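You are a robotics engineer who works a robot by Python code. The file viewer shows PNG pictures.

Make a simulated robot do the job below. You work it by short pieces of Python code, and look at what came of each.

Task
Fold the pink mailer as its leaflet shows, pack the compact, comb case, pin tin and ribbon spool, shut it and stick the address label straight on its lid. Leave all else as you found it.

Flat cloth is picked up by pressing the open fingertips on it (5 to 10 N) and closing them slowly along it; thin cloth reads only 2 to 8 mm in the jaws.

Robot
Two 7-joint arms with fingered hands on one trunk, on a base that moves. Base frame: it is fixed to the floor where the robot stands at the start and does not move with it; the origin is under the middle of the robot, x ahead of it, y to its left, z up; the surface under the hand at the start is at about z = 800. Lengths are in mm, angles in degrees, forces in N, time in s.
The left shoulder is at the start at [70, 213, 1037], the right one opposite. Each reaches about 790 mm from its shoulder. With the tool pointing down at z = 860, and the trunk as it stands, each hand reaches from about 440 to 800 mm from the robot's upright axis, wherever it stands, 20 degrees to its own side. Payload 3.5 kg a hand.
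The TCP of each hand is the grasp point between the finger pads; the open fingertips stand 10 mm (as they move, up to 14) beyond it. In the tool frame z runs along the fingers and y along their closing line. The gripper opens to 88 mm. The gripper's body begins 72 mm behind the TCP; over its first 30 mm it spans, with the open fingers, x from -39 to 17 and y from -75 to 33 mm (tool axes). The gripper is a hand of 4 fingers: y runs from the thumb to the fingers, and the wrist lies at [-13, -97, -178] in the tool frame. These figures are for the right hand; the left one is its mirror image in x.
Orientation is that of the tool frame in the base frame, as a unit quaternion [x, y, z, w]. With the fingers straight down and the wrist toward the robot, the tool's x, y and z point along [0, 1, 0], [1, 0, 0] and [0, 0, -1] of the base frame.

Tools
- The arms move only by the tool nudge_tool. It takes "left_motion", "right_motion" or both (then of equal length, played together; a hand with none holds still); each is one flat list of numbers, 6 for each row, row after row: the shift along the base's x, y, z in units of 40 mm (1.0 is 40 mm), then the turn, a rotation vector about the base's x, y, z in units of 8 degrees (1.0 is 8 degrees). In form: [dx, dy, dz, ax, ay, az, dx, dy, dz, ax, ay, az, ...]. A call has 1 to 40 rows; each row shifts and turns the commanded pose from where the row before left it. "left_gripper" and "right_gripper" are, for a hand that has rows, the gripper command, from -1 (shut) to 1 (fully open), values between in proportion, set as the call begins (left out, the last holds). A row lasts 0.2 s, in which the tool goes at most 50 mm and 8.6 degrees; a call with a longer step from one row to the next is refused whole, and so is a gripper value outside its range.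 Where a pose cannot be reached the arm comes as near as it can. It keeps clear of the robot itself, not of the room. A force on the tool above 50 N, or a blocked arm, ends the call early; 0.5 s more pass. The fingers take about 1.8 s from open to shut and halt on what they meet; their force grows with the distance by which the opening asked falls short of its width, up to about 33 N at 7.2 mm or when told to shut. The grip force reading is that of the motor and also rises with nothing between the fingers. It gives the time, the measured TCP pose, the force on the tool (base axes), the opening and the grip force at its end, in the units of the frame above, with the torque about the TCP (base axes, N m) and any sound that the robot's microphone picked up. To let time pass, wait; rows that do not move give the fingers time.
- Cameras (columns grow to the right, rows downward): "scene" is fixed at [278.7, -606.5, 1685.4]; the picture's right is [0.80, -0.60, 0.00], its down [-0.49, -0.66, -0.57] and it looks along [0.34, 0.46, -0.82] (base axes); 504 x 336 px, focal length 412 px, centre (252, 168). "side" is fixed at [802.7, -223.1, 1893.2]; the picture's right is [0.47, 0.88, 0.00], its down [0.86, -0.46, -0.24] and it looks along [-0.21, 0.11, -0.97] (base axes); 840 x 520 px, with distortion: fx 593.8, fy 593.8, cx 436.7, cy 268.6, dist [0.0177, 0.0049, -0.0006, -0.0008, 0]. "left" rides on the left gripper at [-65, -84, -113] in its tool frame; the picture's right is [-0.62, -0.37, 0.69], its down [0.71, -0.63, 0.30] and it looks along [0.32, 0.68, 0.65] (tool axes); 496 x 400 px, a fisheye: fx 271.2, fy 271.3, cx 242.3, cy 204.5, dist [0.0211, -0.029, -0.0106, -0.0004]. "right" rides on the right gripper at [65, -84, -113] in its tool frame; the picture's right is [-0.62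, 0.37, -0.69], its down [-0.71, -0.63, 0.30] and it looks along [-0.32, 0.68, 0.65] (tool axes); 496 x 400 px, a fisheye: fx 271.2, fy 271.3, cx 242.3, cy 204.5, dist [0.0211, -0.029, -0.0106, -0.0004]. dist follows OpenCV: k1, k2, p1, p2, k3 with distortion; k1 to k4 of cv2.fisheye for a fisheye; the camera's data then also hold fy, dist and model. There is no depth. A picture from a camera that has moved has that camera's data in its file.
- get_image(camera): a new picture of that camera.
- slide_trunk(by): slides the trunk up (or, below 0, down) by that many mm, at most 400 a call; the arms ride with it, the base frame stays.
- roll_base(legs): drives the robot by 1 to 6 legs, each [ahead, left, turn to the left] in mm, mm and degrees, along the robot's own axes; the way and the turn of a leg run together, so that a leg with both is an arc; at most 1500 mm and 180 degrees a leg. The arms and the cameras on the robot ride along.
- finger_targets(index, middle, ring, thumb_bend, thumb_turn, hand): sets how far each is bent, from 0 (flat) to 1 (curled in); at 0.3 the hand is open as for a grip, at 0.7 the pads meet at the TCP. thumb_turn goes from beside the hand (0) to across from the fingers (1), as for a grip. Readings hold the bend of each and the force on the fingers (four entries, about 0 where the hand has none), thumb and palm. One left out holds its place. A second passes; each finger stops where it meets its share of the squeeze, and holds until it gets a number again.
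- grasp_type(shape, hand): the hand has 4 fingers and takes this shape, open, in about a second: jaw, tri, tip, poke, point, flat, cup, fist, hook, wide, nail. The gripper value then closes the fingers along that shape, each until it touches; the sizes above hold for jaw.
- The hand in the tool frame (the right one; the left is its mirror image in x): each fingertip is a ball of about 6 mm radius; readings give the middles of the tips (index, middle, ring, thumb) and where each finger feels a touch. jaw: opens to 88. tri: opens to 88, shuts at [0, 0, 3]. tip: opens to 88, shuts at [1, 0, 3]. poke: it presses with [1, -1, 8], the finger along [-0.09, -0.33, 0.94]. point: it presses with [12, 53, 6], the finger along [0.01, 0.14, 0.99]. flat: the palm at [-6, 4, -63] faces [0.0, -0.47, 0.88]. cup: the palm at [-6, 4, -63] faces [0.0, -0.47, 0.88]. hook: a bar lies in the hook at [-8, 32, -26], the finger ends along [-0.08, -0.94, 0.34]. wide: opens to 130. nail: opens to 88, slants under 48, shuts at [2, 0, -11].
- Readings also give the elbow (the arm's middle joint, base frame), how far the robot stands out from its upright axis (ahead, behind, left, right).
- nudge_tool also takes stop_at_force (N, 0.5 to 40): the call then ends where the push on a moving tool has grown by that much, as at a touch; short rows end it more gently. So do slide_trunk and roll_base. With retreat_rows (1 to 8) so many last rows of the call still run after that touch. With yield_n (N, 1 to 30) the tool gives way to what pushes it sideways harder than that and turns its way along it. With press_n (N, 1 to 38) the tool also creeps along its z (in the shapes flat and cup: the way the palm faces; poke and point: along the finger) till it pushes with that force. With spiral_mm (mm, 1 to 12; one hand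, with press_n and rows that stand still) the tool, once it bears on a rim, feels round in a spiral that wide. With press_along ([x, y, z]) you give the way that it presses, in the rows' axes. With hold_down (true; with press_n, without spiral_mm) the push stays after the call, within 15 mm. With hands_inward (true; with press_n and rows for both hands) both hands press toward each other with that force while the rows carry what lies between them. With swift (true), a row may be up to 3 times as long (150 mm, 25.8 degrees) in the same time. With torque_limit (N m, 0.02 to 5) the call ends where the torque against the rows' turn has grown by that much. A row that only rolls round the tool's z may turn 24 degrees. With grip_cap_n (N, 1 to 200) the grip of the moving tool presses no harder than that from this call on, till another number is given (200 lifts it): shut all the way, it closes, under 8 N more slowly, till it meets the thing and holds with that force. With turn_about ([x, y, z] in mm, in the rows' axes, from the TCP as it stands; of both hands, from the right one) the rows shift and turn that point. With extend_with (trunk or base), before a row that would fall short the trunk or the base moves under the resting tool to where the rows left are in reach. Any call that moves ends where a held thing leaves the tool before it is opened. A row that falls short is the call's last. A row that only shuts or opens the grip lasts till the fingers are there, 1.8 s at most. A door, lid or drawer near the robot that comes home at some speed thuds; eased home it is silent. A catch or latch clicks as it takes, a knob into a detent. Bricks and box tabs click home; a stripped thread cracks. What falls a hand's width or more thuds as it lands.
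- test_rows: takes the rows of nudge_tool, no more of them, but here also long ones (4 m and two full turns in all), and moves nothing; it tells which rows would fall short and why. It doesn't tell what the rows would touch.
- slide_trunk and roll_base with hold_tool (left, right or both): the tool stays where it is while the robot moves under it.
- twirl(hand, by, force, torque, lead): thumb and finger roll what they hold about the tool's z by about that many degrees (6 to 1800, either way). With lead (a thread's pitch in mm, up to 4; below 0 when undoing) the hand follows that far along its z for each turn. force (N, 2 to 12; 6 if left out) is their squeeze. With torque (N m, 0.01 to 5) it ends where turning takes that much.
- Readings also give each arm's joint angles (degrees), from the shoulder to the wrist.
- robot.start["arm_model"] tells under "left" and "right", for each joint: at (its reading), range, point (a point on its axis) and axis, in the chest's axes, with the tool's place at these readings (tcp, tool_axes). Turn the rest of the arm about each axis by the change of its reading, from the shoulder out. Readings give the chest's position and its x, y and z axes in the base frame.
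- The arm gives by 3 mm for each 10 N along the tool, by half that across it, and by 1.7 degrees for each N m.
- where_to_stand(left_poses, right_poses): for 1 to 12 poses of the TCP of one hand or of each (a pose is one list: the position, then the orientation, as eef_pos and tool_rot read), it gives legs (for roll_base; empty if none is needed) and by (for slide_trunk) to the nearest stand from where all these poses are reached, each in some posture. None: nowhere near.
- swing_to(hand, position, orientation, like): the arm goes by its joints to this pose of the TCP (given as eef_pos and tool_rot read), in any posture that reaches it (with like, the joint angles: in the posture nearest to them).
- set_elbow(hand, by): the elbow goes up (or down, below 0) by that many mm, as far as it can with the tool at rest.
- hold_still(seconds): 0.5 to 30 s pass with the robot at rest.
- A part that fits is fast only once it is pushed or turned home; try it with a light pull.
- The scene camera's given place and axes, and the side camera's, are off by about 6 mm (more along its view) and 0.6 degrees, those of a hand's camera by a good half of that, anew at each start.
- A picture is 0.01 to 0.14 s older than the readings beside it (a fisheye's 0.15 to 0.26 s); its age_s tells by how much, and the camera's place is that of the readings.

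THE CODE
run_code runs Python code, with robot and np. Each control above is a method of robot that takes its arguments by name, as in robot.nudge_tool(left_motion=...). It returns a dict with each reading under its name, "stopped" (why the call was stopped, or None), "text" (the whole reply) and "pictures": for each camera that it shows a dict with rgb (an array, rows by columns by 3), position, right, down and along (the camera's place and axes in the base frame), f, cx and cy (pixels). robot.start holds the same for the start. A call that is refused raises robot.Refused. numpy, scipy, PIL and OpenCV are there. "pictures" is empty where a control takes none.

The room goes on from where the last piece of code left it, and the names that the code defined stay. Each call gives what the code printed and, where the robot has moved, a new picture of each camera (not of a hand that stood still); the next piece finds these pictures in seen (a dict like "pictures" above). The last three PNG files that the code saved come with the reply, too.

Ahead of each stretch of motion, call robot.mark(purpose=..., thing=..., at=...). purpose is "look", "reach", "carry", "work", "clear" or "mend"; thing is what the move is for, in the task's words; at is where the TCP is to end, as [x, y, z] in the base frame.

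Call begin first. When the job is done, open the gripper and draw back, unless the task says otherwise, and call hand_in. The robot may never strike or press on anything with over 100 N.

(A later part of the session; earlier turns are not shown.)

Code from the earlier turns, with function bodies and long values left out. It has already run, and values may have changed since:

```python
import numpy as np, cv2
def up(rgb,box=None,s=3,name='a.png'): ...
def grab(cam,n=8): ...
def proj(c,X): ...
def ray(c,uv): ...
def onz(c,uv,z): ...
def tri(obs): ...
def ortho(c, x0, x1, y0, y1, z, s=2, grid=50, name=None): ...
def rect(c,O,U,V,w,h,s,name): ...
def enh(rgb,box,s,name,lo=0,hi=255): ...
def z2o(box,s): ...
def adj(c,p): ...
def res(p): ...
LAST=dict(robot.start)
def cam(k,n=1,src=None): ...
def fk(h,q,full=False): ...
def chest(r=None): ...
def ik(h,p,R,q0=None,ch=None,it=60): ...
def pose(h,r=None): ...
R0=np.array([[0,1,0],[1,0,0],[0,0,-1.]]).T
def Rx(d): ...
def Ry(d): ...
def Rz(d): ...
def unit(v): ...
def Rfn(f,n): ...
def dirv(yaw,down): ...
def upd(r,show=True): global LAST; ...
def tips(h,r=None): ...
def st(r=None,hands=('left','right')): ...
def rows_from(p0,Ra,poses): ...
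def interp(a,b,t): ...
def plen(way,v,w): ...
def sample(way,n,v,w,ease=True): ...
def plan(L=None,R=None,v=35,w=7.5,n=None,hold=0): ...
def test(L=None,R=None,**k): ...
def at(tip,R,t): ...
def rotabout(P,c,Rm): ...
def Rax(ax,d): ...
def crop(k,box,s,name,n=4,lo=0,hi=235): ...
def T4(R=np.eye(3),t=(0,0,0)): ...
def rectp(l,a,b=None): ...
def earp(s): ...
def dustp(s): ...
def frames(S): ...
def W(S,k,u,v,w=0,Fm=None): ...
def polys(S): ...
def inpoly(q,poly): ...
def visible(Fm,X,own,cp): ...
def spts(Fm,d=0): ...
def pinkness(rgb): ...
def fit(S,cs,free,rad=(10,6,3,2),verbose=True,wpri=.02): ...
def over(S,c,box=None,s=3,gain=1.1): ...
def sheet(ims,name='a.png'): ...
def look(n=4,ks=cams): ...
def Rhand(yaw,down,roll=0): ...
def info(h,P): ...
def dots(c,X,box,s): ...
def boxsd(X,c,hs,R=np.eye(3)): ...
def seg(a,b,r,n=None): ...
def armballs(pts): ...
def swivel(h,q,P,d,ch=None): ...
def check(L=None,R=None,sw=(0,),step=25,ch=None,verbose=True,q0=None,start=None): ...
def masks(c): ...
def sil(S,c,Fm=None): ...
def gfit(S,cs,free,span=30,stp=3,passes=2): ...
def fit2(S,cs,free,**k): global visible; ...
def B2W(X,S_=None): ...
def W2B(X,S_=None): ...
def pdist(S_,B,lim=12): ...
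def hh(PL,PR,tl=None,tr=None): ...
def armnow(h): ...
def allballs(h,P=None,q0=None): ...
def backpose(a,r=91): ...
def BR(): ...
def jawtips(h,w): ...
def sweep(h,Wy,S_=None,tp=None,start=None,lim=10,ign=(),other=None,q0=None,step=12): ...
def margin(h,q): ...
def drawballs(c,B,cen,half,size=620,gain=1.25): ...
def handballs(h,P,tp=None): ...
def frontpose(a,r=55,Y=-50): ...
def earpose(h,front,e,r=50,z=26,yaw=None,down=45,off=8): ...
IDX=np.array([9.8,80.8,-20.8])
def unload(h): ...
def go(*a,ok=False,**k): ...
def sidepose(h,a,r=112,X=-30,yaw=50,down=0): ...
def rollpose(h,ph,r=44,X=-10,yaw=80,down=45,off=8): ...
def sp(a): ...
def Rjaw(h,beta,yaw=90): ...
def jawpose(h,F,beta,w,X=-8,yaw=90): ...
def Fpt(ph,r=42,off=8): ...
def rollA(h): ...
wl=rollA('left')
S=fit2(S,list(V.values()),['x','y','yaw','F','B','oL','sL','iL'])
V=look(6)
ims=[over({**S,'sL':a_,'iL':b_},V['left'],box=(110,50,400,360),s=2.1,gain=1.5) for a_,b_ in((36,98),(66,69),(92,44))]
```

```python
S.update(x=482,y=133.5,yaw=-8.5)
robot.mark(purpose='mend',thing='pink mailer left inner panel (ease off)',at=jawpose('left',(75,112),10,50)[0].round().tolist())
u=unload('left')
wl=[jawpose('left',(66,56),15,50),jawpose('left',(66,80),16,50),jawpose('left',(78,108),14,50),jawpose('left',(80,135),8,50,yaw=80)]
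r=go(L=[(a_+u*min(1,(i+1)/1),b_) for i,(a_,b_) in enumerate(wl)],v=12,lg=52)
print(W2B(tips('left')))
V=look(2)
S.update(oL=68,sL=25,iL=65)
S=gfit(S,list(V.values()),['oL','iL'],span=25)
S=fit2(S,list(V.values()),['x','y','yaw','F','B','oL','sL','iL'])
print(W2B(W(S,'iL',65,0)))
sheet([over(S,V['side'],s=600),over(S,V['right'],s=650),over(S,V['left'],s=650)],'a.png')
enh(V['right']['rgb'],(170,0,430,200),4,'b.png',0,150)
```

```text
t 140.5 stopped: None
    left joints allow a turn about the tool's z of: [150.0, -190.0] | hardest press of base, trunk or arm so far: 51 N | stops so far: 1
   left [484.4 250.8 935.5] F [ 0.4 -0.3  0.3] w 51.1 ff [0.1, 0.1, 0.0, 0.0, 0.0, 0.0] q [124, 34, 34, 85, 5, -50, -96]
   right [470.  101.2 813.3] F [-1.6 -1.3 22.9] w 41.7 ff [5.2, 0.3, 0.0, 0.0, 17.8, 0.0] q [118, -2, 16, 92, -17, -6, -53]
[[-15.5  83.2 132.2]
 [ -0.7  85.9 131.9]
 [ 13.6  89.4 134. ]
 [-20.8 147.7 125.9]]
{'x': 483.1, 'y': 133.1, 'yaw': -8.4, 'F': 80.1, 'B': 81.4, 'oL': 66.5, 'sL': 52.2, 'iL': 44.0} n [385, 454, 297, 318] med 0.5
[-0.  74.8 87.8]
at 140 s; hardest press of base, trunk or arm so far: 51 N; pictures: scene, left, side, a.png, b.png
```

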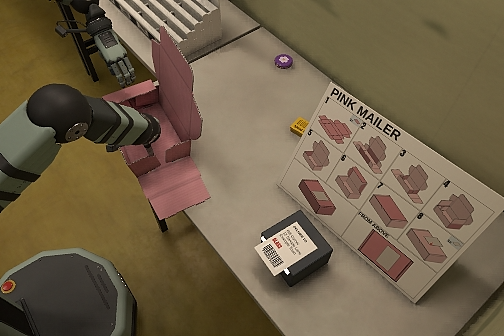

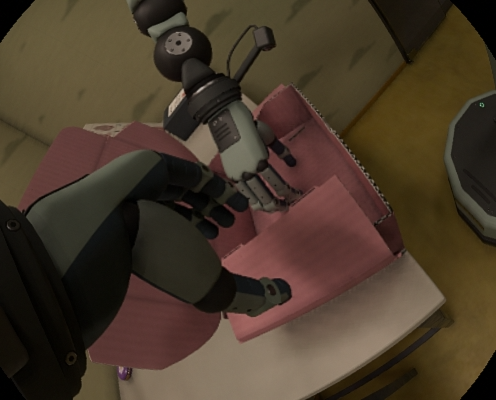

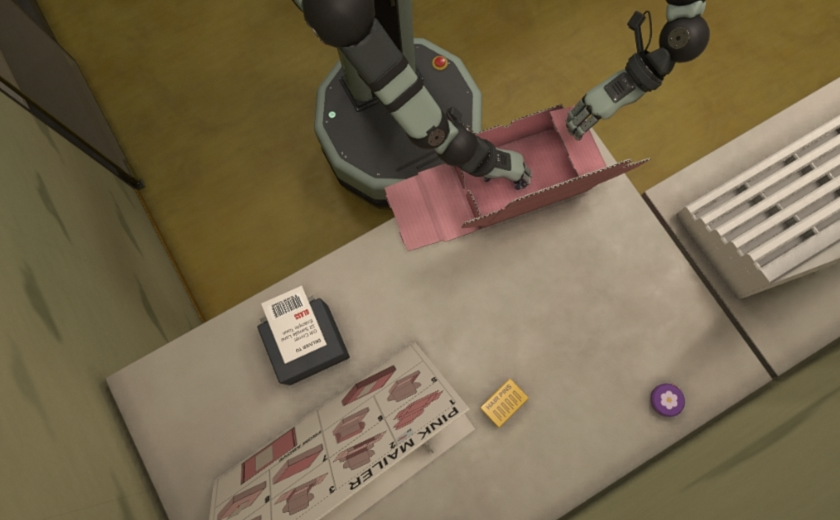

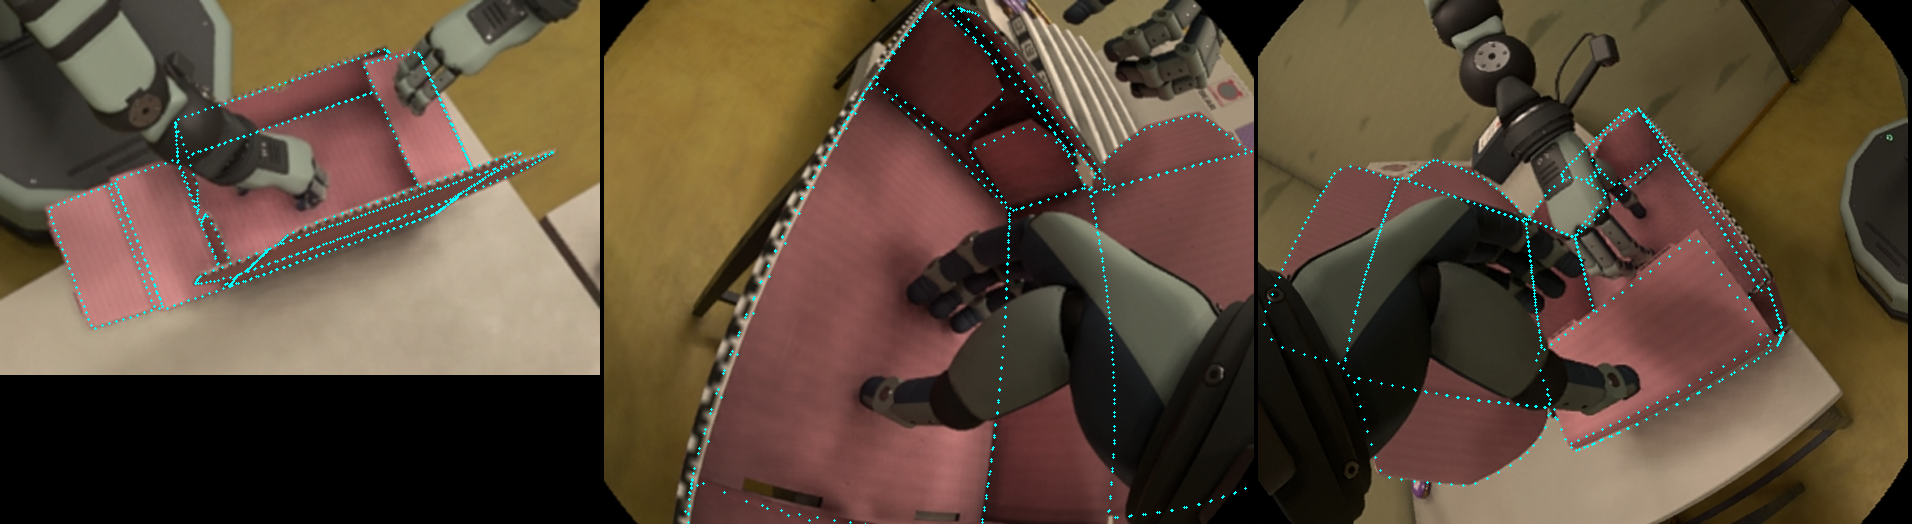

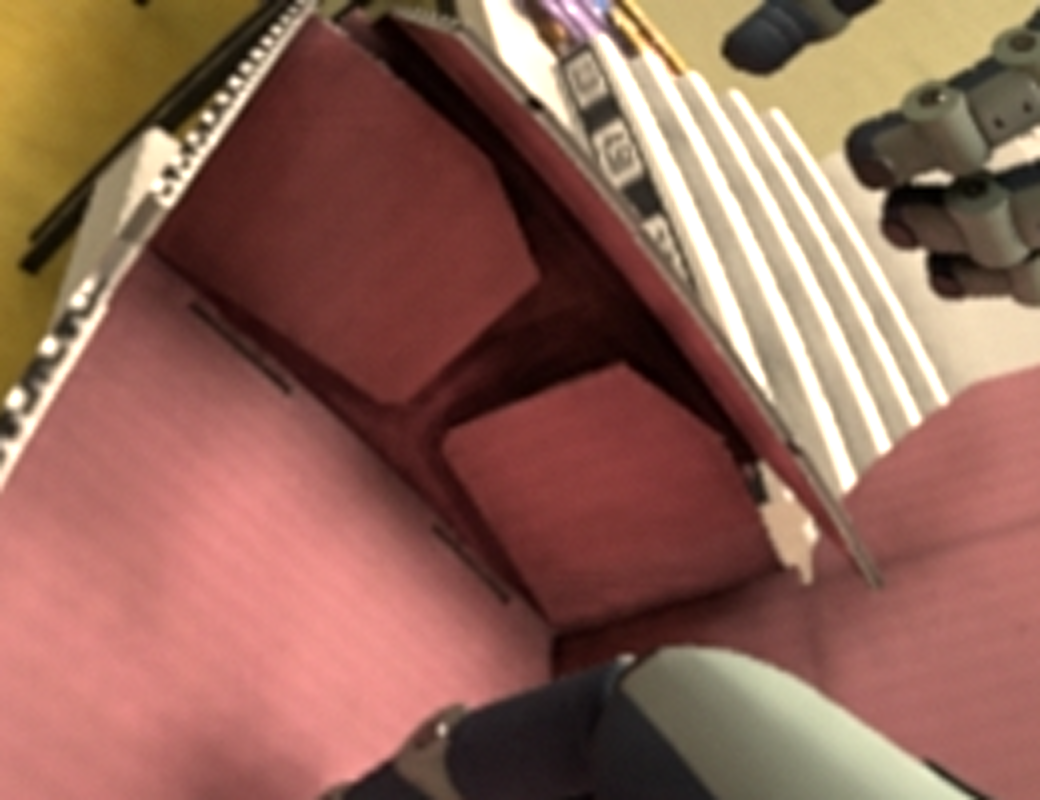

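```python
S=fit2(S,[V['right'],V['side'],V['left']],['F','B','eFL','eBL','eFR','eBR'])
S.update(x=482.4,y=133.2)
RLh=BR()@Rz(-42)@R0;tl=jawtips('left',40)
wl=[(B2W([-8,45,125]),BR()@Rz(-60)@R0),(B2W([-2,8,85]),RLh),(B2W([0,5,14]),RLh)]
p,R=pose('right')
wr=[(p+[0,0,40],R),(B2W([-8,-55,92]),R),(B2W([-5,-150,110]),BR()@Rz(74)@R0),(B2W([10,-255,108]),BR()@Rhand(78,38))]
sweep('right',wr,lim=14,ign=('floor','table'));sweep('left',wl,tp=tl,lim=14,ign=('floor','table'))
A=sample([pose('left')]+wl,14,25,7.5);Bq=sample([pose('right')]+wr,14,25,7.5);print([hh(a_,b_) for a_,b_ in zip(A,Bq)])
```

```text
{'F': 80.1, 'B': 81.3, 'eFL': 88.3, 'eBL': 84.0, 'eFR': 86.7, 'eBR': 86.2} n [370, 412, 328] med 0.5
right q [138, 18, -4, 98, -24, -33, -72] {}
left q [111, 19, 41, 96, 13, 1, -61] {}
[87, 63, 46, 34, 33, 42, 53, 67, 84, 108, 132, 156, 180, 192]
at 140 s; hardest press of base, trunk or arm so far: 51 N; pictures: none, as the robot has not moved
```

```python
u=unload('right')
robot.mark(purpose='reach',thing='pink mailer floor and back wall',at=wl[-1][0].round().tolist())
r=go(L=wl,R=[(a_+u,b_) for a_,b_ in wr],v=24,lg=40)
r=upd(robot.finger_targets(index=0,middle=1,ring=1,thumb_bend=.75,thumb_turn=.6,hand='right'),False)
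robot.mark(purpose='work',thing='pink mailer floor (hold it down)',at=B2W([0,5,8]).round().tolist())
r=upd(robot.nudge_tool(left_motion=[0,0,-.1,0,0,0]+[0.]*24,press_n=20,hold_down=True))
print(W2B(tips('left')),LAST['right_fingertips'],W2B(tips('right')))
V=look(2)
S=fit2(S,list(V.values()),['x','y','yaw','F','B','eFR','eBR'])
```

```text
t 141.5 stopped: stopped in row 4 (right hand): the held thing left the tool; the commanded pose is now the measured one
    left joints allow a turn about the tool's z of: [160.0, -180.0] | right joints allow a turn about the tool's z of: [70.0, -100.0] | hardest press of base, trunk or arm so far: 51 N | stops so far: 1 | stopped in row 4 (right hand): the held thing left the tool; the commanded pose is now the measured one
   left [486.8 232.2 933.4] F [ 0.5  0.4 -1. ] w 34.9 ff [0.1, 0.0, 0.0, 0.1, 0.0, 0.1] q [125, 33, 36, 89, 9, -43, -91]
   right [468.9  99.7 829.3] F [ 1.  -0.1 -0.4] w 43.2 ff [0.0, 0.0, 0.1, 0.0, 0.1, 0.0] q [122, -1, 17, 95, -17, -7, -52]
Traceback (most recent call last):
  File "code65", line 4, in <module>
    r=go(L=wl,R=[(a_+u,b_) for a_,b_ in wr],v=24,lg=40)
  File "code51", line 4, in go
    if not ok and ((r.get('stopped') and 'stop_at_force' not in k) or 'leant' in r['text'] or 'out of reach' in r['text']): raise RuntimeError('stopped: '+str(r.get('stopped'))+' '+r['text'][:0])
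                                                                                                                            ^^^^^^^^^^^^^^^^^^^^^^^^^^^^^^^^^^^^^^^^^^^^^^^^^^^^^^^^^^^^^^^^^^^^^^^
RuntimeError: stopped: stopped in row 4 (right hand): the held thing left the tool; the commanded pose is now the measured one
at 141 s; hardest press of base, trunk or arm so far: 51 N; pictures: scene, right, left, side
```

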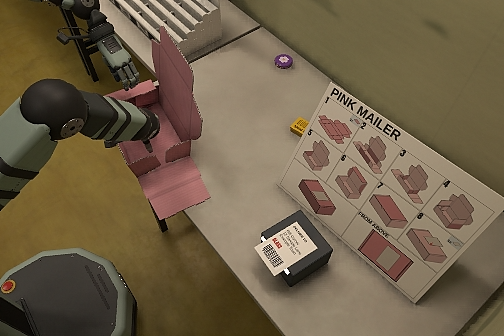

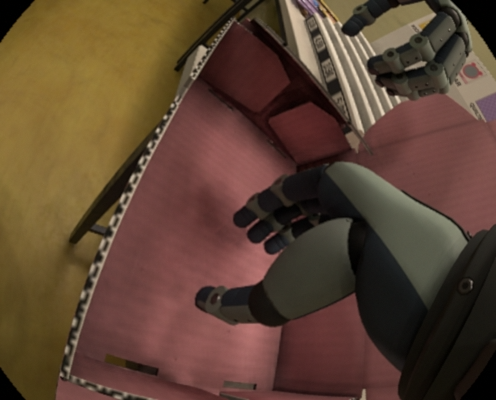

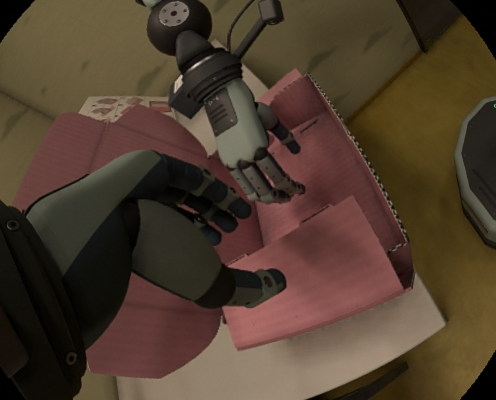

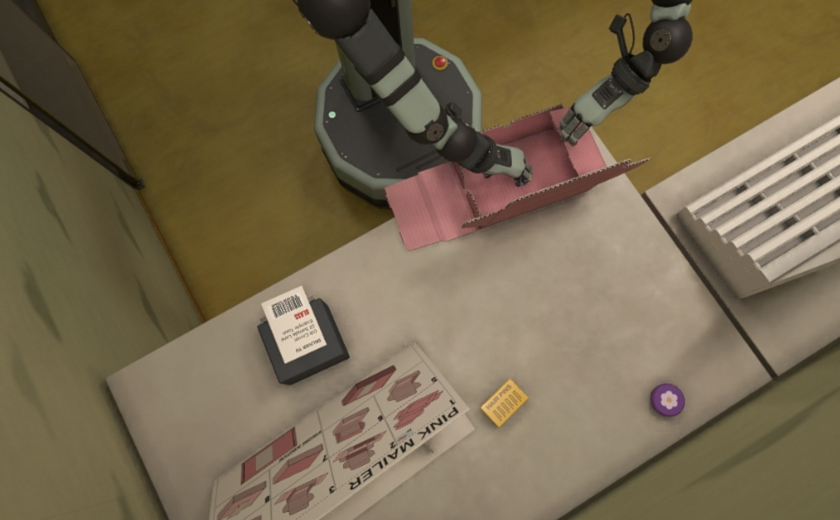

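```python
r=go(L=wl,R=wr,v=24,lg=40,rg=50)
r=upd(robot.finger_targets(index=0,middle=1,ring=1,thumb_bend=.75,thumb_turn=.6,hand='right'),False)
robot.mark(purpose='work',thing='pink mailer floor (hold it down)',at=B2W([0,5,8]).round().tolist())
r=upd(robot.nudge_tool(left_motion=[0,0,-.1,0,0,0]+[0.]*24,press_n=20,hold_down=True))
print(W2B(tips('left')),LAST['right_fingertips'],W2B(tips('right')))
V=look(2)
S=fit2(S,list(V.values()),['x','y','yaw','F','B','eFR','eBR'])
```

```text
t 145.2 stopped: None
    left joints allow a turn about the tool's z of: [120.0, -110.0] | right joints allow a turn about the tool's z of: [130.0, -150.0] | hardest press of base, trunk or arm so far: 51 N | stops so far: 1
   left [481.6 137.1 818.2] F [-0.2 -0.7  0.9] w 39.7 ff [0.0, 0.0, 0.0, 0.0, 0.0, 0.0] q [112, 20, 41, 99, 14, 2, -62]
   right [ 456.  -119.4  914.9] F [-0.9  0.1 -0.3] w 49.2 ff [0.0, 0.0, 0.1, 0.1, 0.0, 0.0] q [140, 18, -5, 100, -24, -33, -71]
t 147.9 stopped: None
    left joints allow a turn about the tool's z of: [120.0, -110.0] | hardest press of base, trunk or arm so far: 51 N | stops so far: 1
   left [480.4 136.1 813.5] F [-0.9  1.6 20.9] w 40.2 ff [3.1, 3.3, 0.0, 0.1, 15.0, 0.0] q [111, 19, 41, 98, 13, 2, -62]
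   right [ 455.6 -119.6  914.5] F [ 0.5 -0.2 -0.4] w 70.2 ff [0.0, 0.0, 0.0, 0.0, 0.0, 0.1] q [140, 18, -5, 99, -24, -33, -71]
[[ 12.6 -18.1   7.1]
 [ 22.4  -8.1   6. ]
 [ 32.3   1.3  10.5]
 [-22.8  20.5   5.4]] [[9.9, 80.4, -20.7], [-7.5, -5.8, -48.7], [-19.9, -11.1, -50.6], [38.1, 1.7, -7.0]] [[  17.9 -171.5  121.9]
 [  17.4 -255.8  159.6]
 [  28.4 -263.4  162.1]
 [ -26.5 -243.5  117.2]]
{'x': 481.8, 'y': 132.3, 'yaw': -8.6, 'F': 80.3, 'B': 81.0, 'eFR': 89.3, 'eBR': 88.4} n [435, 358, 221, 447] med 0.55
at 148 s; hardest press of base, trunk or arm so far: 51 N; pictures: scene, right, left, side
```

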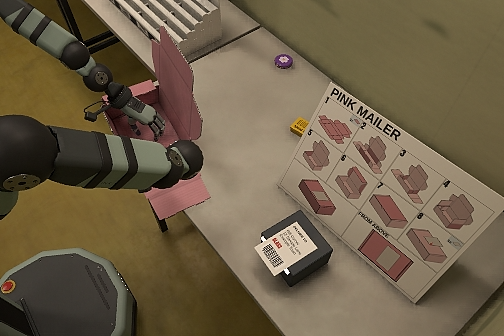

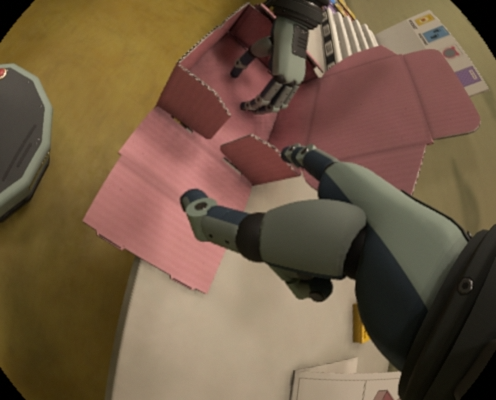

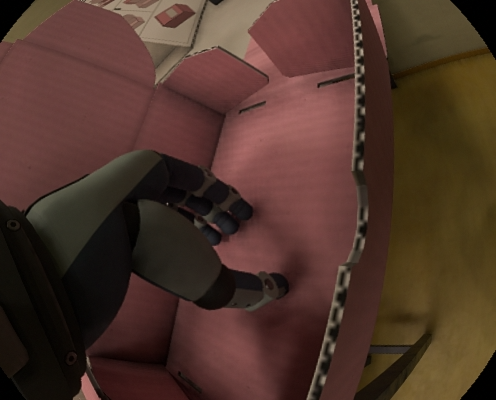

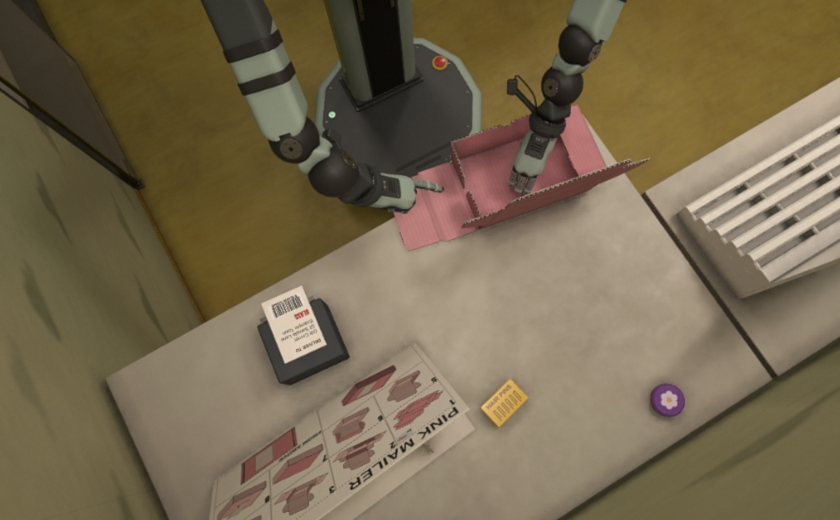

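```python
S.update(x=481.8,y=132.4,yaw=-8.6)
RB=BR()@Rhand(89,36)
pre=[at(B2W([70,-184,120]),BR()@Rhand(84,37),IDX),at(B2W([110,-182,118]),RB,IDX),at(B2W([110,-136,116]),RB,IDX)]
push=[at(B2W([70,-134,116]),RB,IDX)]
q=sweep('right',pre,lim=14);check(R=pre+push);print(pdist({**S,'B':93},allballs('right',push[0]),10),pdist({**S,'B':94},allballs('left'),14))
assert ik('right',*pre[1])[1]<2
robot.mark(purpose='reach',thing='pink mailer back wall',at=pre[-1][0].round().tolist())
r=go(R=pre,v=26)
robot.mark(purpose='work',thing='pink mailer back wall',at=push[-1][0].round().tolist())
r=go(R=push,v=8,hold=2)
print(W2B(tips('right'))[0])
V=look(2)
S.update(B=91)
S=gfit(S,list(V.values()),['B'],span=8)
S=fit2(S,list(V.values()),['x','y','yaw','F','B','eFR','eBR'])
```

```text
right q [112, 18, 13, 52, -28, -59, -68] {'dR': (2, 24, [59, 77, -12], '@1.00')}
right ik err [0.1 0.  0.4] q [122, 17, 5, 70, -30, -49, -69] clear {}
{'dR': (-8, 24, [57, 73, -1])} {'floor': (-1, 56, [-22, 21, 5])}
t 149.8 stopped: None
    right joints allow a turn about the tool's z of: [160.0, -20.0] | hardest press of base, trunk or arm so far: 51 N | stops so far: 1
   left [481.9 136.5 812.4] F [-2.1  3.1 18.7] w 38.2 ff [6.9, 4.3, 0.0, 0.0, 7.2, 0.1] q [111, 20, 41, 98, 13, 3, -62]
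   right [ 564.9 -101.9  906.1] F [1.6 0.3 0.1] w 68.0 ff [0.0, 0.0, 0.0, 0.0, 0.0, 0.1] q [114, 18, 11, 54, -29, -58, -68]
t 151.9 stopped: None
    right joints allow a turn about the tool's z of: [170.0, -60.0] | hardest press of base, trunk or arm so far: 51 N | stops so far: 1
   left [482.  135.  813.9] F [-0.1  1.7 19.4] w 38.4 ff [4.3, 1.6, 0.0, 0.0, 13.6, 0.0] q [111, 19, 41, 98, 13, 3, -62]
   right [527.8 -92.  904.3] F [ 2.4 -0.2  0. ] w 67.1 ff [2.5, 0.0, 0.0, 0.0, 0.1, 0.1] q [123, 17, 5, 72, -30, -48, -69]
[  69.7 -132.9  113.7]
{'x': 482.3, 'y': 131.4, 'yaw': -8.7, 'F': 80.8, 'B': 95.2, 'eFR': 90.2, 'eBR': 89.2} n [385, 293, 161, 422] med 0.56
at 152 s; hardest press of base, trunk or arm so far: 51 N; pictures: scene, right, side
```

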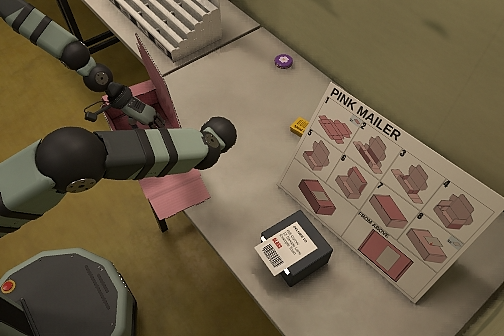

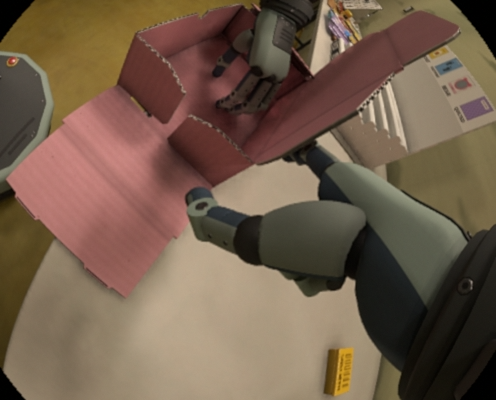

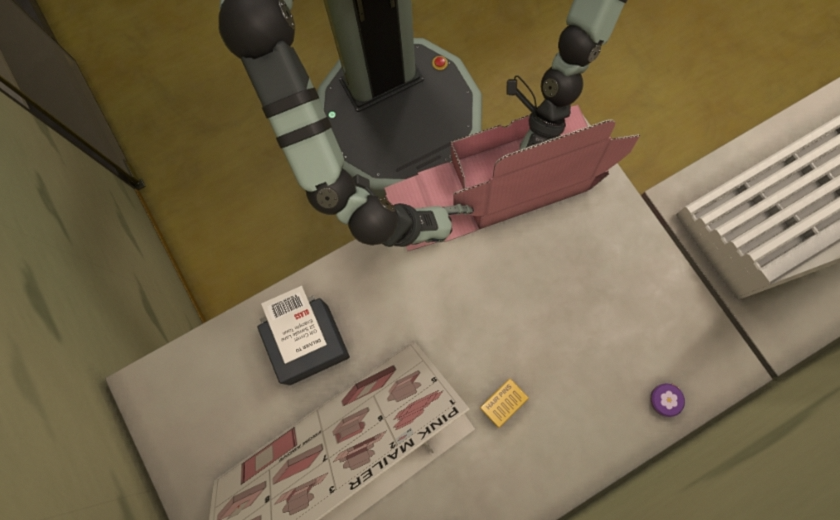

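```python
S.update(B=87,x=482,y=131.8,yaw=-8.7)
RF=BR()@Rhand(62,36)
rel=[at(B2W([96,-140,116]),RB,IDX),at(B2W([94,-182,116]),RB,IDX)]
pre=[at(B2W([40,-182,112]),BR()@Rhand(84,36),IDX),at(B2W([-95,-135,88]),BR()@Rhand(70,36),IDX),at(B2W([-106,-88,52]),RF,IDX)]
push=[at(B2W([-77,-82,50]),RF,IDX)]
q=sweep('right',rel[1:]+pre,start=rel[0],lim=14,other=allballs('left'));check(R=rel+pre+push);print(pdist({**S,'F':92},allballs('right',push[0]),10))
robot.mark(purpose='reach',thing='pink mailer front wall',at=pre[-1][0].round().tolist())
r=go(R=rel+pre,v=24)
robot.mark(purpose='work',thing='pink mailer front wall',at=push[-1][0].round().tolist())
r=go(R=push,v=7,hold=2)
print(W2B(tips('right'))[0])
V=look(2)
S.update(F=91)
S=gfit(S,list(V.values()),['B','F'],span=8)
S=fit2(S,list(V.values()),['x','y','yaw','F','B','eFR','eBR'])
```

```text
right q [139, 5, 3, 136, -21, 15, -58] {'dR': (5, 27, [59, 58, -13], '@0.03'), 'F': (10, 29, [73, 112, -17], '@0.90'), 'eFR': (12, 29, [-17, -73, 0], '@0.90')}
right ik err [0.  0.  0.2] q [137, 5, 3, 130, -21, 11, -56] clear {}
{'F': (-1, 29, [49, 82, -7])}
t 156.3 stopped: None
    right joints allow a turn about the tool's z of: [30.0, -130.0] | hardest press of base, trunk or arm so far: 51 N | stops so far: 1
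   left [482.  134.6 813.7] F [ 0.8  0.7 19.4] w 40.4 ff [2.9, 0.0, 0.0, 0.1, 17.0, 0.1] q [111, 19, 41, 97, 13, 2, -62]
   right [323.4 -13.1 841.9] F [-0.9 -0.7 -0.3] w 67.7 ff [0.1, 0.0, 0.0, 0.1, 0.1, 0.0] q [139, 7, 3, 136, -20, 15, -59]
t 158.4 stopped: None
    right joints allow a turn about the tool's z of: [40.0, -130.0] | hardest press of base, trunk or arm so far: 51 N | stops so far: 1
   left [482.2 134.5 813.5] F [ 1.4  0.8 18.5] w 41.1 ff [4.3, 0.4, 0.0, 0.1, 13.4, 0.0] q [111, 19, 41, 97, 13, 2, -62]
   right [351.4  -9.5 838.6] F [-3.7 -0.2 -1.6] w 67.9 ff [4.2, 0.0, 0.0, 0.0, 0.0, 0.0] q [137, 6, 4, 130, -20, 11, -57]
[-78.  -82.5  47.7]
{'x': 480.6, 'y': 132.8, 'yaw': -8.7, 'F': 92.6, 'B': 86.7, 'eFR': 89.6, 'eBR': 87.7} n [429, 493, 241, 345] med 0.76
at 158 s; hardest press of base, trunk or arm so far: 51 N; pictures: scene, right, side
```

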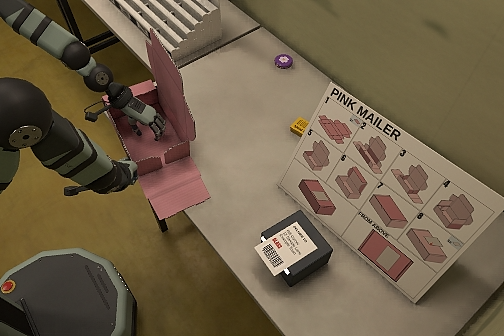

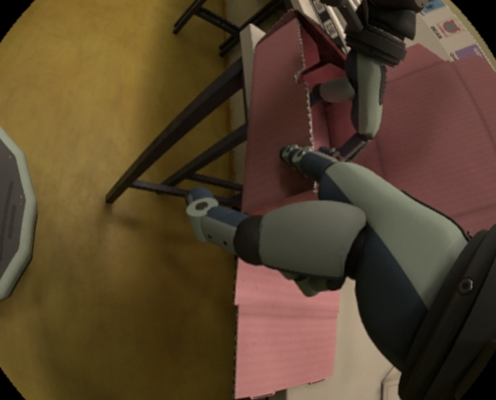

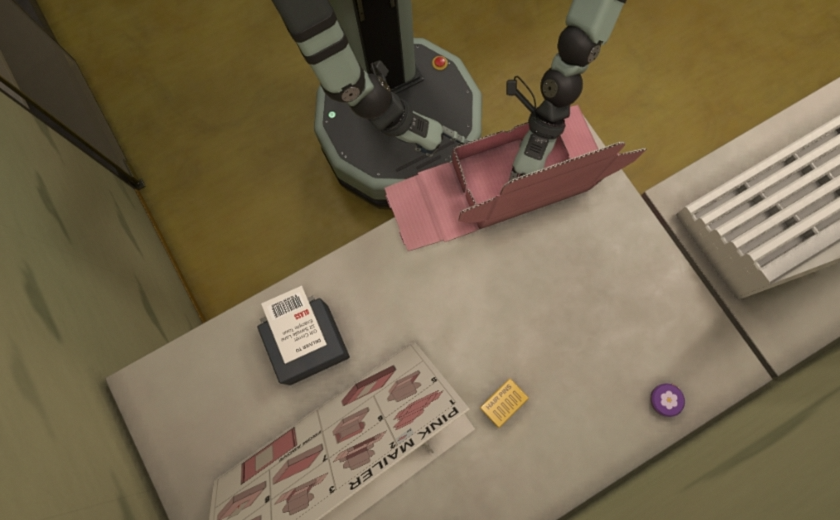

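```python
S.update(x=481.5,y=132.2,yaw=-8.7,F=91)
def sp(a):
    t=np.clip(a/86,0,1);return sidepose('right',a,110+5*t,-38+26*t,56+22*t,0+32*t)
pre=[at(B2W([-100,-100,50]),BR()@Rhand(62,34),IDX),at(B2W([-100,-215,25]),BR()@Rhand(60,14),IDX),at(B2W([-92,-262,-16]),BR()@Rhand(57,2),IDX),sp(-9)]
q=sweep('right',pre[1:],start=pre[0],lim=14)
arc=[sp(a) for a in np.linspace(-3,86,9)]
roll=[rollpose('right',ph,r=46,X=-12,down=32+ph*.25) for ph in(12,28,44,60,76,92)]
for a in(-4,30,60,86): print(a,pdist({**S,'oR':a+4},allballs('right',sp(a),q),10),hh(pose('left'),sp(a)))
print(hh(pose('left'),roll[-1]),[pdist({**S,'oR':90,'sR':ph/2,'iR':ph/2},allballs('left'),25).get('iR') for ph in(45,70,90,110)])
t=robot.test_rows(**plan(R=pre+arc+roll,v=30))['text'];print(t)
```

```text
right q [89, 54, 10, 101, -58, -4, -104] {'iR': (7, 24, [64, -58, -17], '@1.00')}
-4 {'iR': (-2, 24, [65, -58, -7])} 198
30 {'iR': (1, 29, [36, -28, -9])} 178
60 {'iR': (1, 29, [37, -19, -9])} 144
86 {'iR': (0, 29, [38, -12, -8])} 101
39 [None, None, (17, 21, [90, 8, 3]), (14, 23, [87, 16, -8])]
every row is in reach
right fingertips at the last pose, as now bent (base frame): [[460.0, 70.0, 881.0], [455.0, -1.0, 943.0], [467.0, -5.0, 947.0], [410.0, 7.0, 902.0]]
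at 158 s; hardest press of base, trunk or arm so far: 51 N; pictures: scene, side
```

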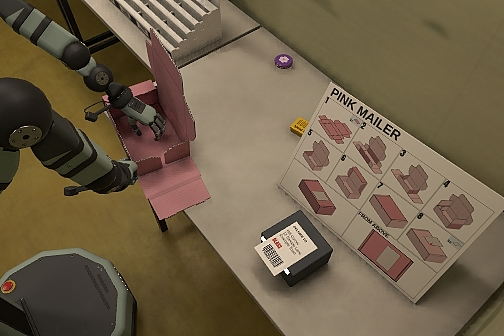

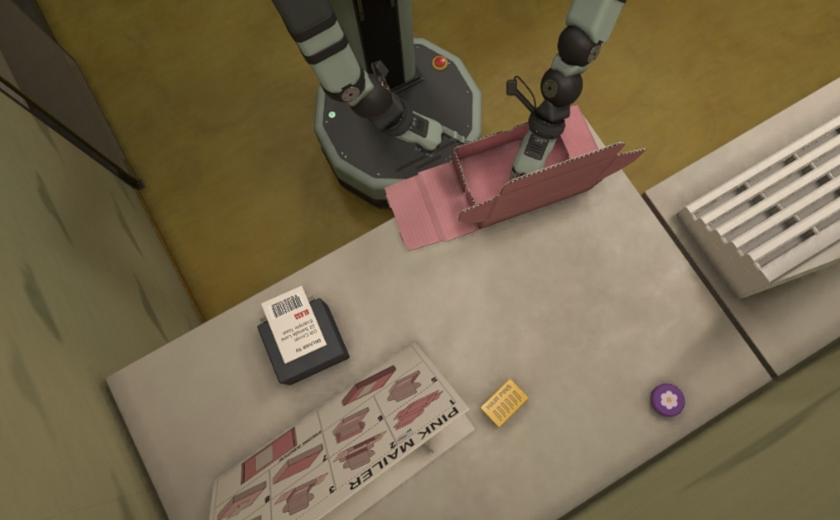

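```python
robot.mark(purpose='reach',thing='pink mailer right side wall',at=pre[-1][0].round().tolist())
r=go(R=pre,v=25)
robot.mark(purpose='work',thing='pink mailer right side wall',at=roll[3][0].round().tolist())
r=go(R=arc+roll[:4],v=11)
print(W2B(tips('right'))[0])
V=look(2)
S.update(oR=90,sR=28,iR=28)
S=gfit(S,list(V.values()),['iR','F','B'],span=15)
S=fit2(S,list(V.values()),['x','y','yaw','F','B','oR','iR','eFR','eBR'])
sheet([over(S,V['side'],s=600),over(S,V['right'],s=650),over(S,V['left'],s=650)],'a.png')
```

```text
t 161.5 stopped: None
    right joints allow a turn about the tool's z of: [80.0, -140.0] | hardest press of base, trunk or arm so far: 51 N | stops so far: 1
   left [482.4 134.6 813.6] F [ 2.2  1.4 21.5] w 41.2 ff [2.2, 0.5, 0.0, 0.0, 17.9, 0.0] q [111, 19, 41, 97, 13, 2, -62]
   right [ 378.7 -130.6  727.1] F [ 0.9 -0.8  0.5] w 67.9 ff [0.0, 0.0, 0.0, 0.1, 0.0, 0.0] q [90, 54, 10, 102, -58, -4, -104]
t 167.0 stopped: None
    right joints allow a turn about the tool's z of: [70.0, -170.0] | hardest press of base, trunk or arm so far: 51 N | stops so far: 1
   left [483.  136.4 812.5] F [ 1.9  1.3 19. ] w 40.0 ff [6.3, 1.5, 0.0, 0.0, 10.8, 0.1] q [111, 19, 41, 97, 13, 3, -61]
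   right [440.6 -23.1 907.4] F [-1.6 -1.3  1.3] w 70.8 ff [1.8, 0.1, 0.1, 0.0, 0.1, 0.1] q [140, 5, 9, 102, -12, -29, -62]
[-12.1 -72.3 104.6]
{'x': 480.7, 'y': 133.3, 'yaw': -9.0, 'F': 93.6, 'B': 86.6, 'oR': 90.7, 'iR': 30.0, 'eFR': 90.4, 'eBR': 91.3} n [327, 311, 243, 287] med 0.65
at 167 s; hardest press of base, trunk or arm so far: 51 N; pictures: scene, right, side, a.png
```

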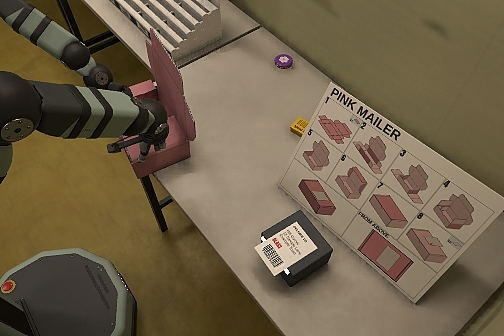

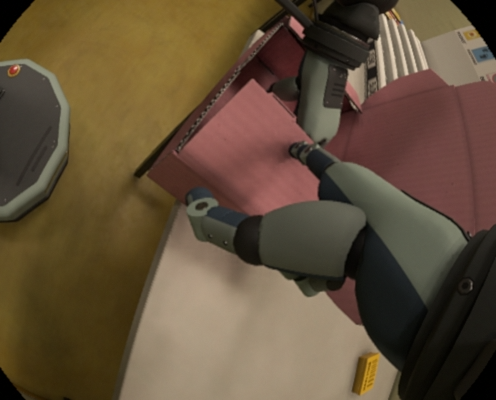

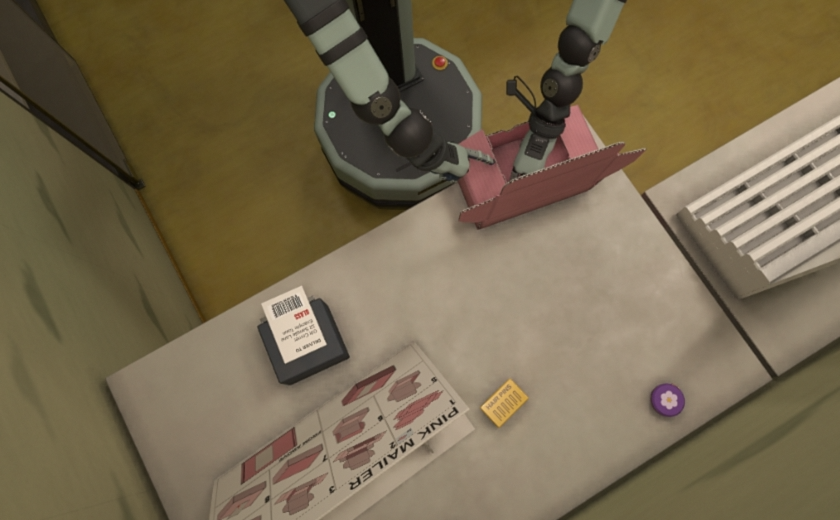

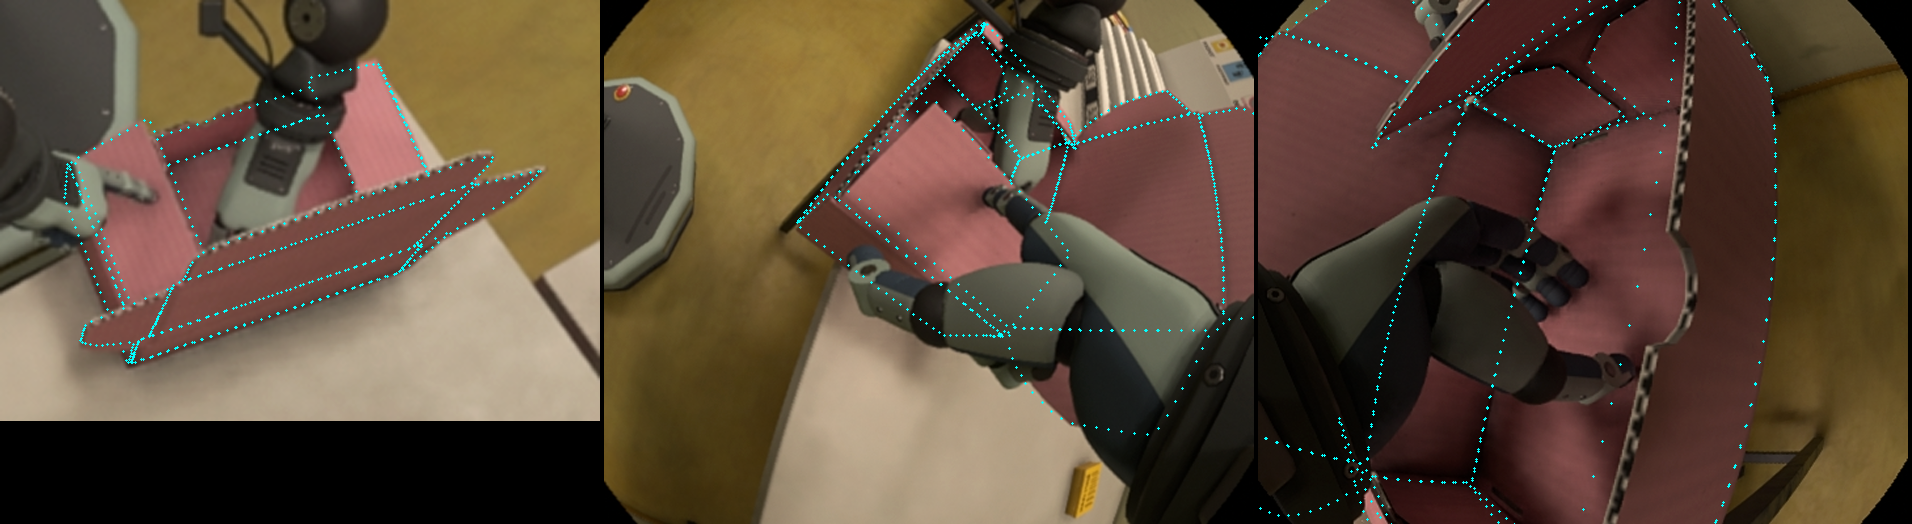

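```python
S.update(x=481.5,y=132.8,yaw=-8.9,F=92)
rel=[rollpose('right',30,r=46,down=40),at(B2W([-10,-135,118]),BR()@Rhand(80,38),IDX),at(B2W([-10,-178,116]),BR()@Rhand(84,34),IDX),(B2W([-8,-262,98]),Rjaw('right',16,87))]
wr=rollA('right');tr=jawtips('right',50)
check(R=rel+wr)
print([hh(pose('left'),P,None,tr) for P in wr[3:]])
robot.mark(purpose='clear',thing='pink mailer right inner panel',at=rel[-1][0].round().tolist())
r=go(R=rel,v=15)
robot.mark(purpose='reach',thing='pink mailer right inner panel',at=wr[0][0].round().tolist())
r=upd(robot.grasp_type(shape='jaw',hand='right'),False)
V=look(2)
S.update(oR=65,sR=12,iR=12)
S=gfit(S,list(V.values()),['oR','iR'],span=20)
S=fit2(S,list(V.values()),['x','y','yaw','F','B','oR','iR','eFR','eBR'])
print(W2B(W(S,'iR',65,0)))
sweep('right',wr[:2],tp=tr,lim=14)
```

```text
right ik err [0. 0. 0.] q [115, 22, 17, 93, -33, -23, -80] clear {}
[67, 56, 46, 39, 35, 34, 34]
t 170.7 stopped: None
    right joints allow a turn about the tool's z of: [320.0, -140.0] | hardest press of base, trunk or arm so far: 51 N | stops so far: 1
   left [482.1 134.9 812.7] F [-0.6  1.3 21. ] w 38.5 ff [4.2, 0.6, 0.0, 0.0, 16.1, 0.0] q [111, 19, 41, 97, 13, 3, -61]
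   right [ 433.1 -125.1  902.4] F [ 0.4 -0.6 -0.1] w 68.5 ff [0.0, 0.0, 0.1, 0.0, 0.0, 0.1] q [133, 38, -2, 98, -35, -40, -86]
{'x': 481.9, 'y': 133.8, 'yaw': -9.0, 'F': 91.2, 'B': 86.9, 'oR': 57.9, 'iR': 10.0, 'eFR': 89.6, 'eBR': 88.6} n [450, 474, 252, 345] med 0.52
[   0.  -163.8  128.2]
right q [128, 29, 10, 99, -33, -30, -80] {'iR': (-7, 37, [56, 1, -1], '@0.70')}
at 172 s; hardest press of base, trunk or arm so far: 51 N; pictures: scene, right, side
```

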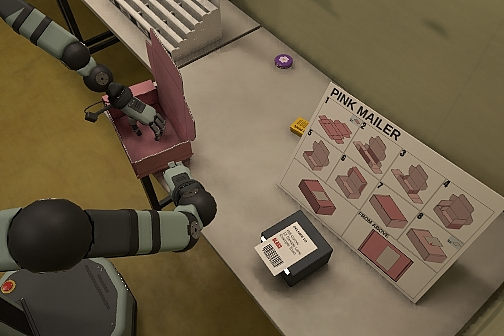

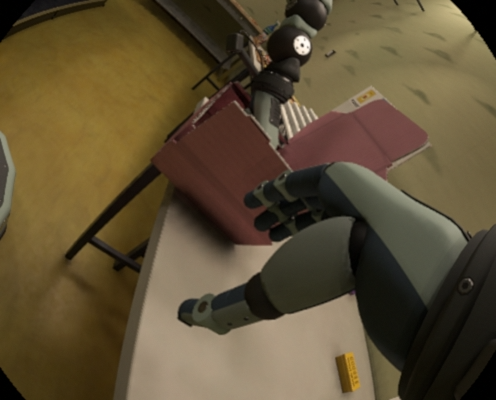

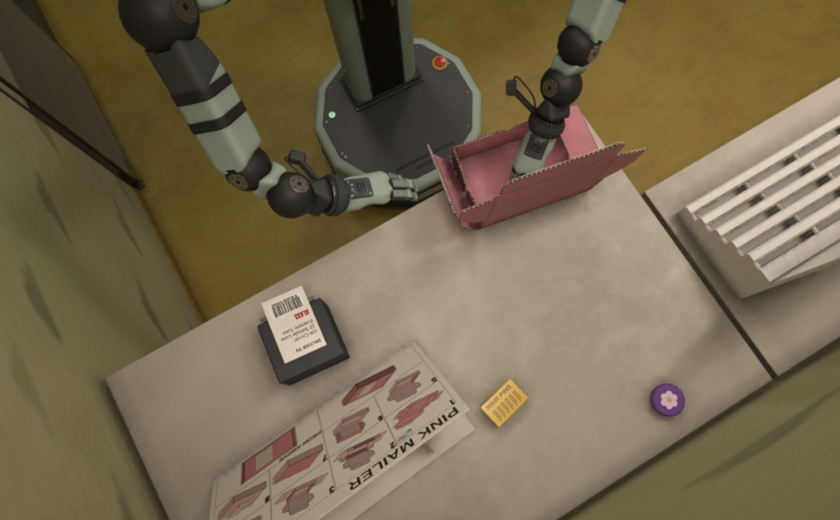

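```python
S.update(x=481.8,y=133.4,yaw=-9.0)
wr=[jawpose('right',(180,108),17,50,yaw=88),jawpose('right',(160,108),17,50,yaw=89)]+rollA('right')[1:]
robot.mark(purpose='work',thing='pink mailer right inner panel',at=wr[-1][0].round().tolist())
r=go(R=wr[:7],v=12,rg=50)
r=go(R=wr[7:],v=5,stop_at_force=10)
print(W2B(tips('right')))
V=look(2)
S.update(oR=89,sR=62,iR=62)
S=gfit(S,list(V.values()),['iR','oR'],span=12)
S=fit2(S,list(V.values()),['x','y','yaw','F','B','oR','sR','iR'])
enh(V['right']['rgb'],(100,40,340,260),4.5,'a.png',0,170)
```

```text
t 175.3 stopped: None
    right joints allow a turn about the tool's z of: [290.0, -140.0] | hardest press of base, trunk or arm so far: 51 N | stops so far: 1
   left [483.5 136.4 813.4] F [ 0.2 -0.6 22.1] w 39.4 ff [1.8, 1.2, 0.0, 0.0, 18.7, 0.0] q [111, 19, 41, 97, 13, 2, -61]
   right [457.7  33.9 888.5] F [ 0.5 -1.7  1.7] w 50.5 ff [1.1, 1.1, 0.0, 0.0, 0.1, 0.0] q [122, 23, 16, 96, -32, -25, -78]
t 177.6 stopped: None
    right joints allow a turn about the tool's z of: [290.0, -140.0] | hardest press of base, trunk or arm so far: 51 N | stops so far: 1
   left [483.3 136.5 813.1] F [-0.4  1.  19.8] w 40.8 ff [3.2, 2.4, 0.0, 0.1, 13.2, 0.1] q [111, 19, 41, 98, 13, 3, -61]
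   right [458.4  37.9 850.9] F [0.2 1.3 2.4] w 50.4 ff [1.2, 1.2, 0.1, 0.0, 0.0, 0.1] q [116, 22, 16, 94, -33, -22, -80]
[[ -12.6  -67.2   53. ]
 [   0.7  -66.7   54.3]
 [  14.7  -68.7   56.1]
 [  -8.3 -127.8   34.3]]
{'x': 481.5, 'y': 132.5, 'yaw': -9.2, 'F': 91.6, 'B': 87.1, 'oR': 92.0, 'sR': 59.7, 'iR': 57.4} n [382, 424, 186, 355] med 0.63
at 178 s; hardest press of base, trunk or arm so far: 51 N; pictures: scene, right, side, a.png
```

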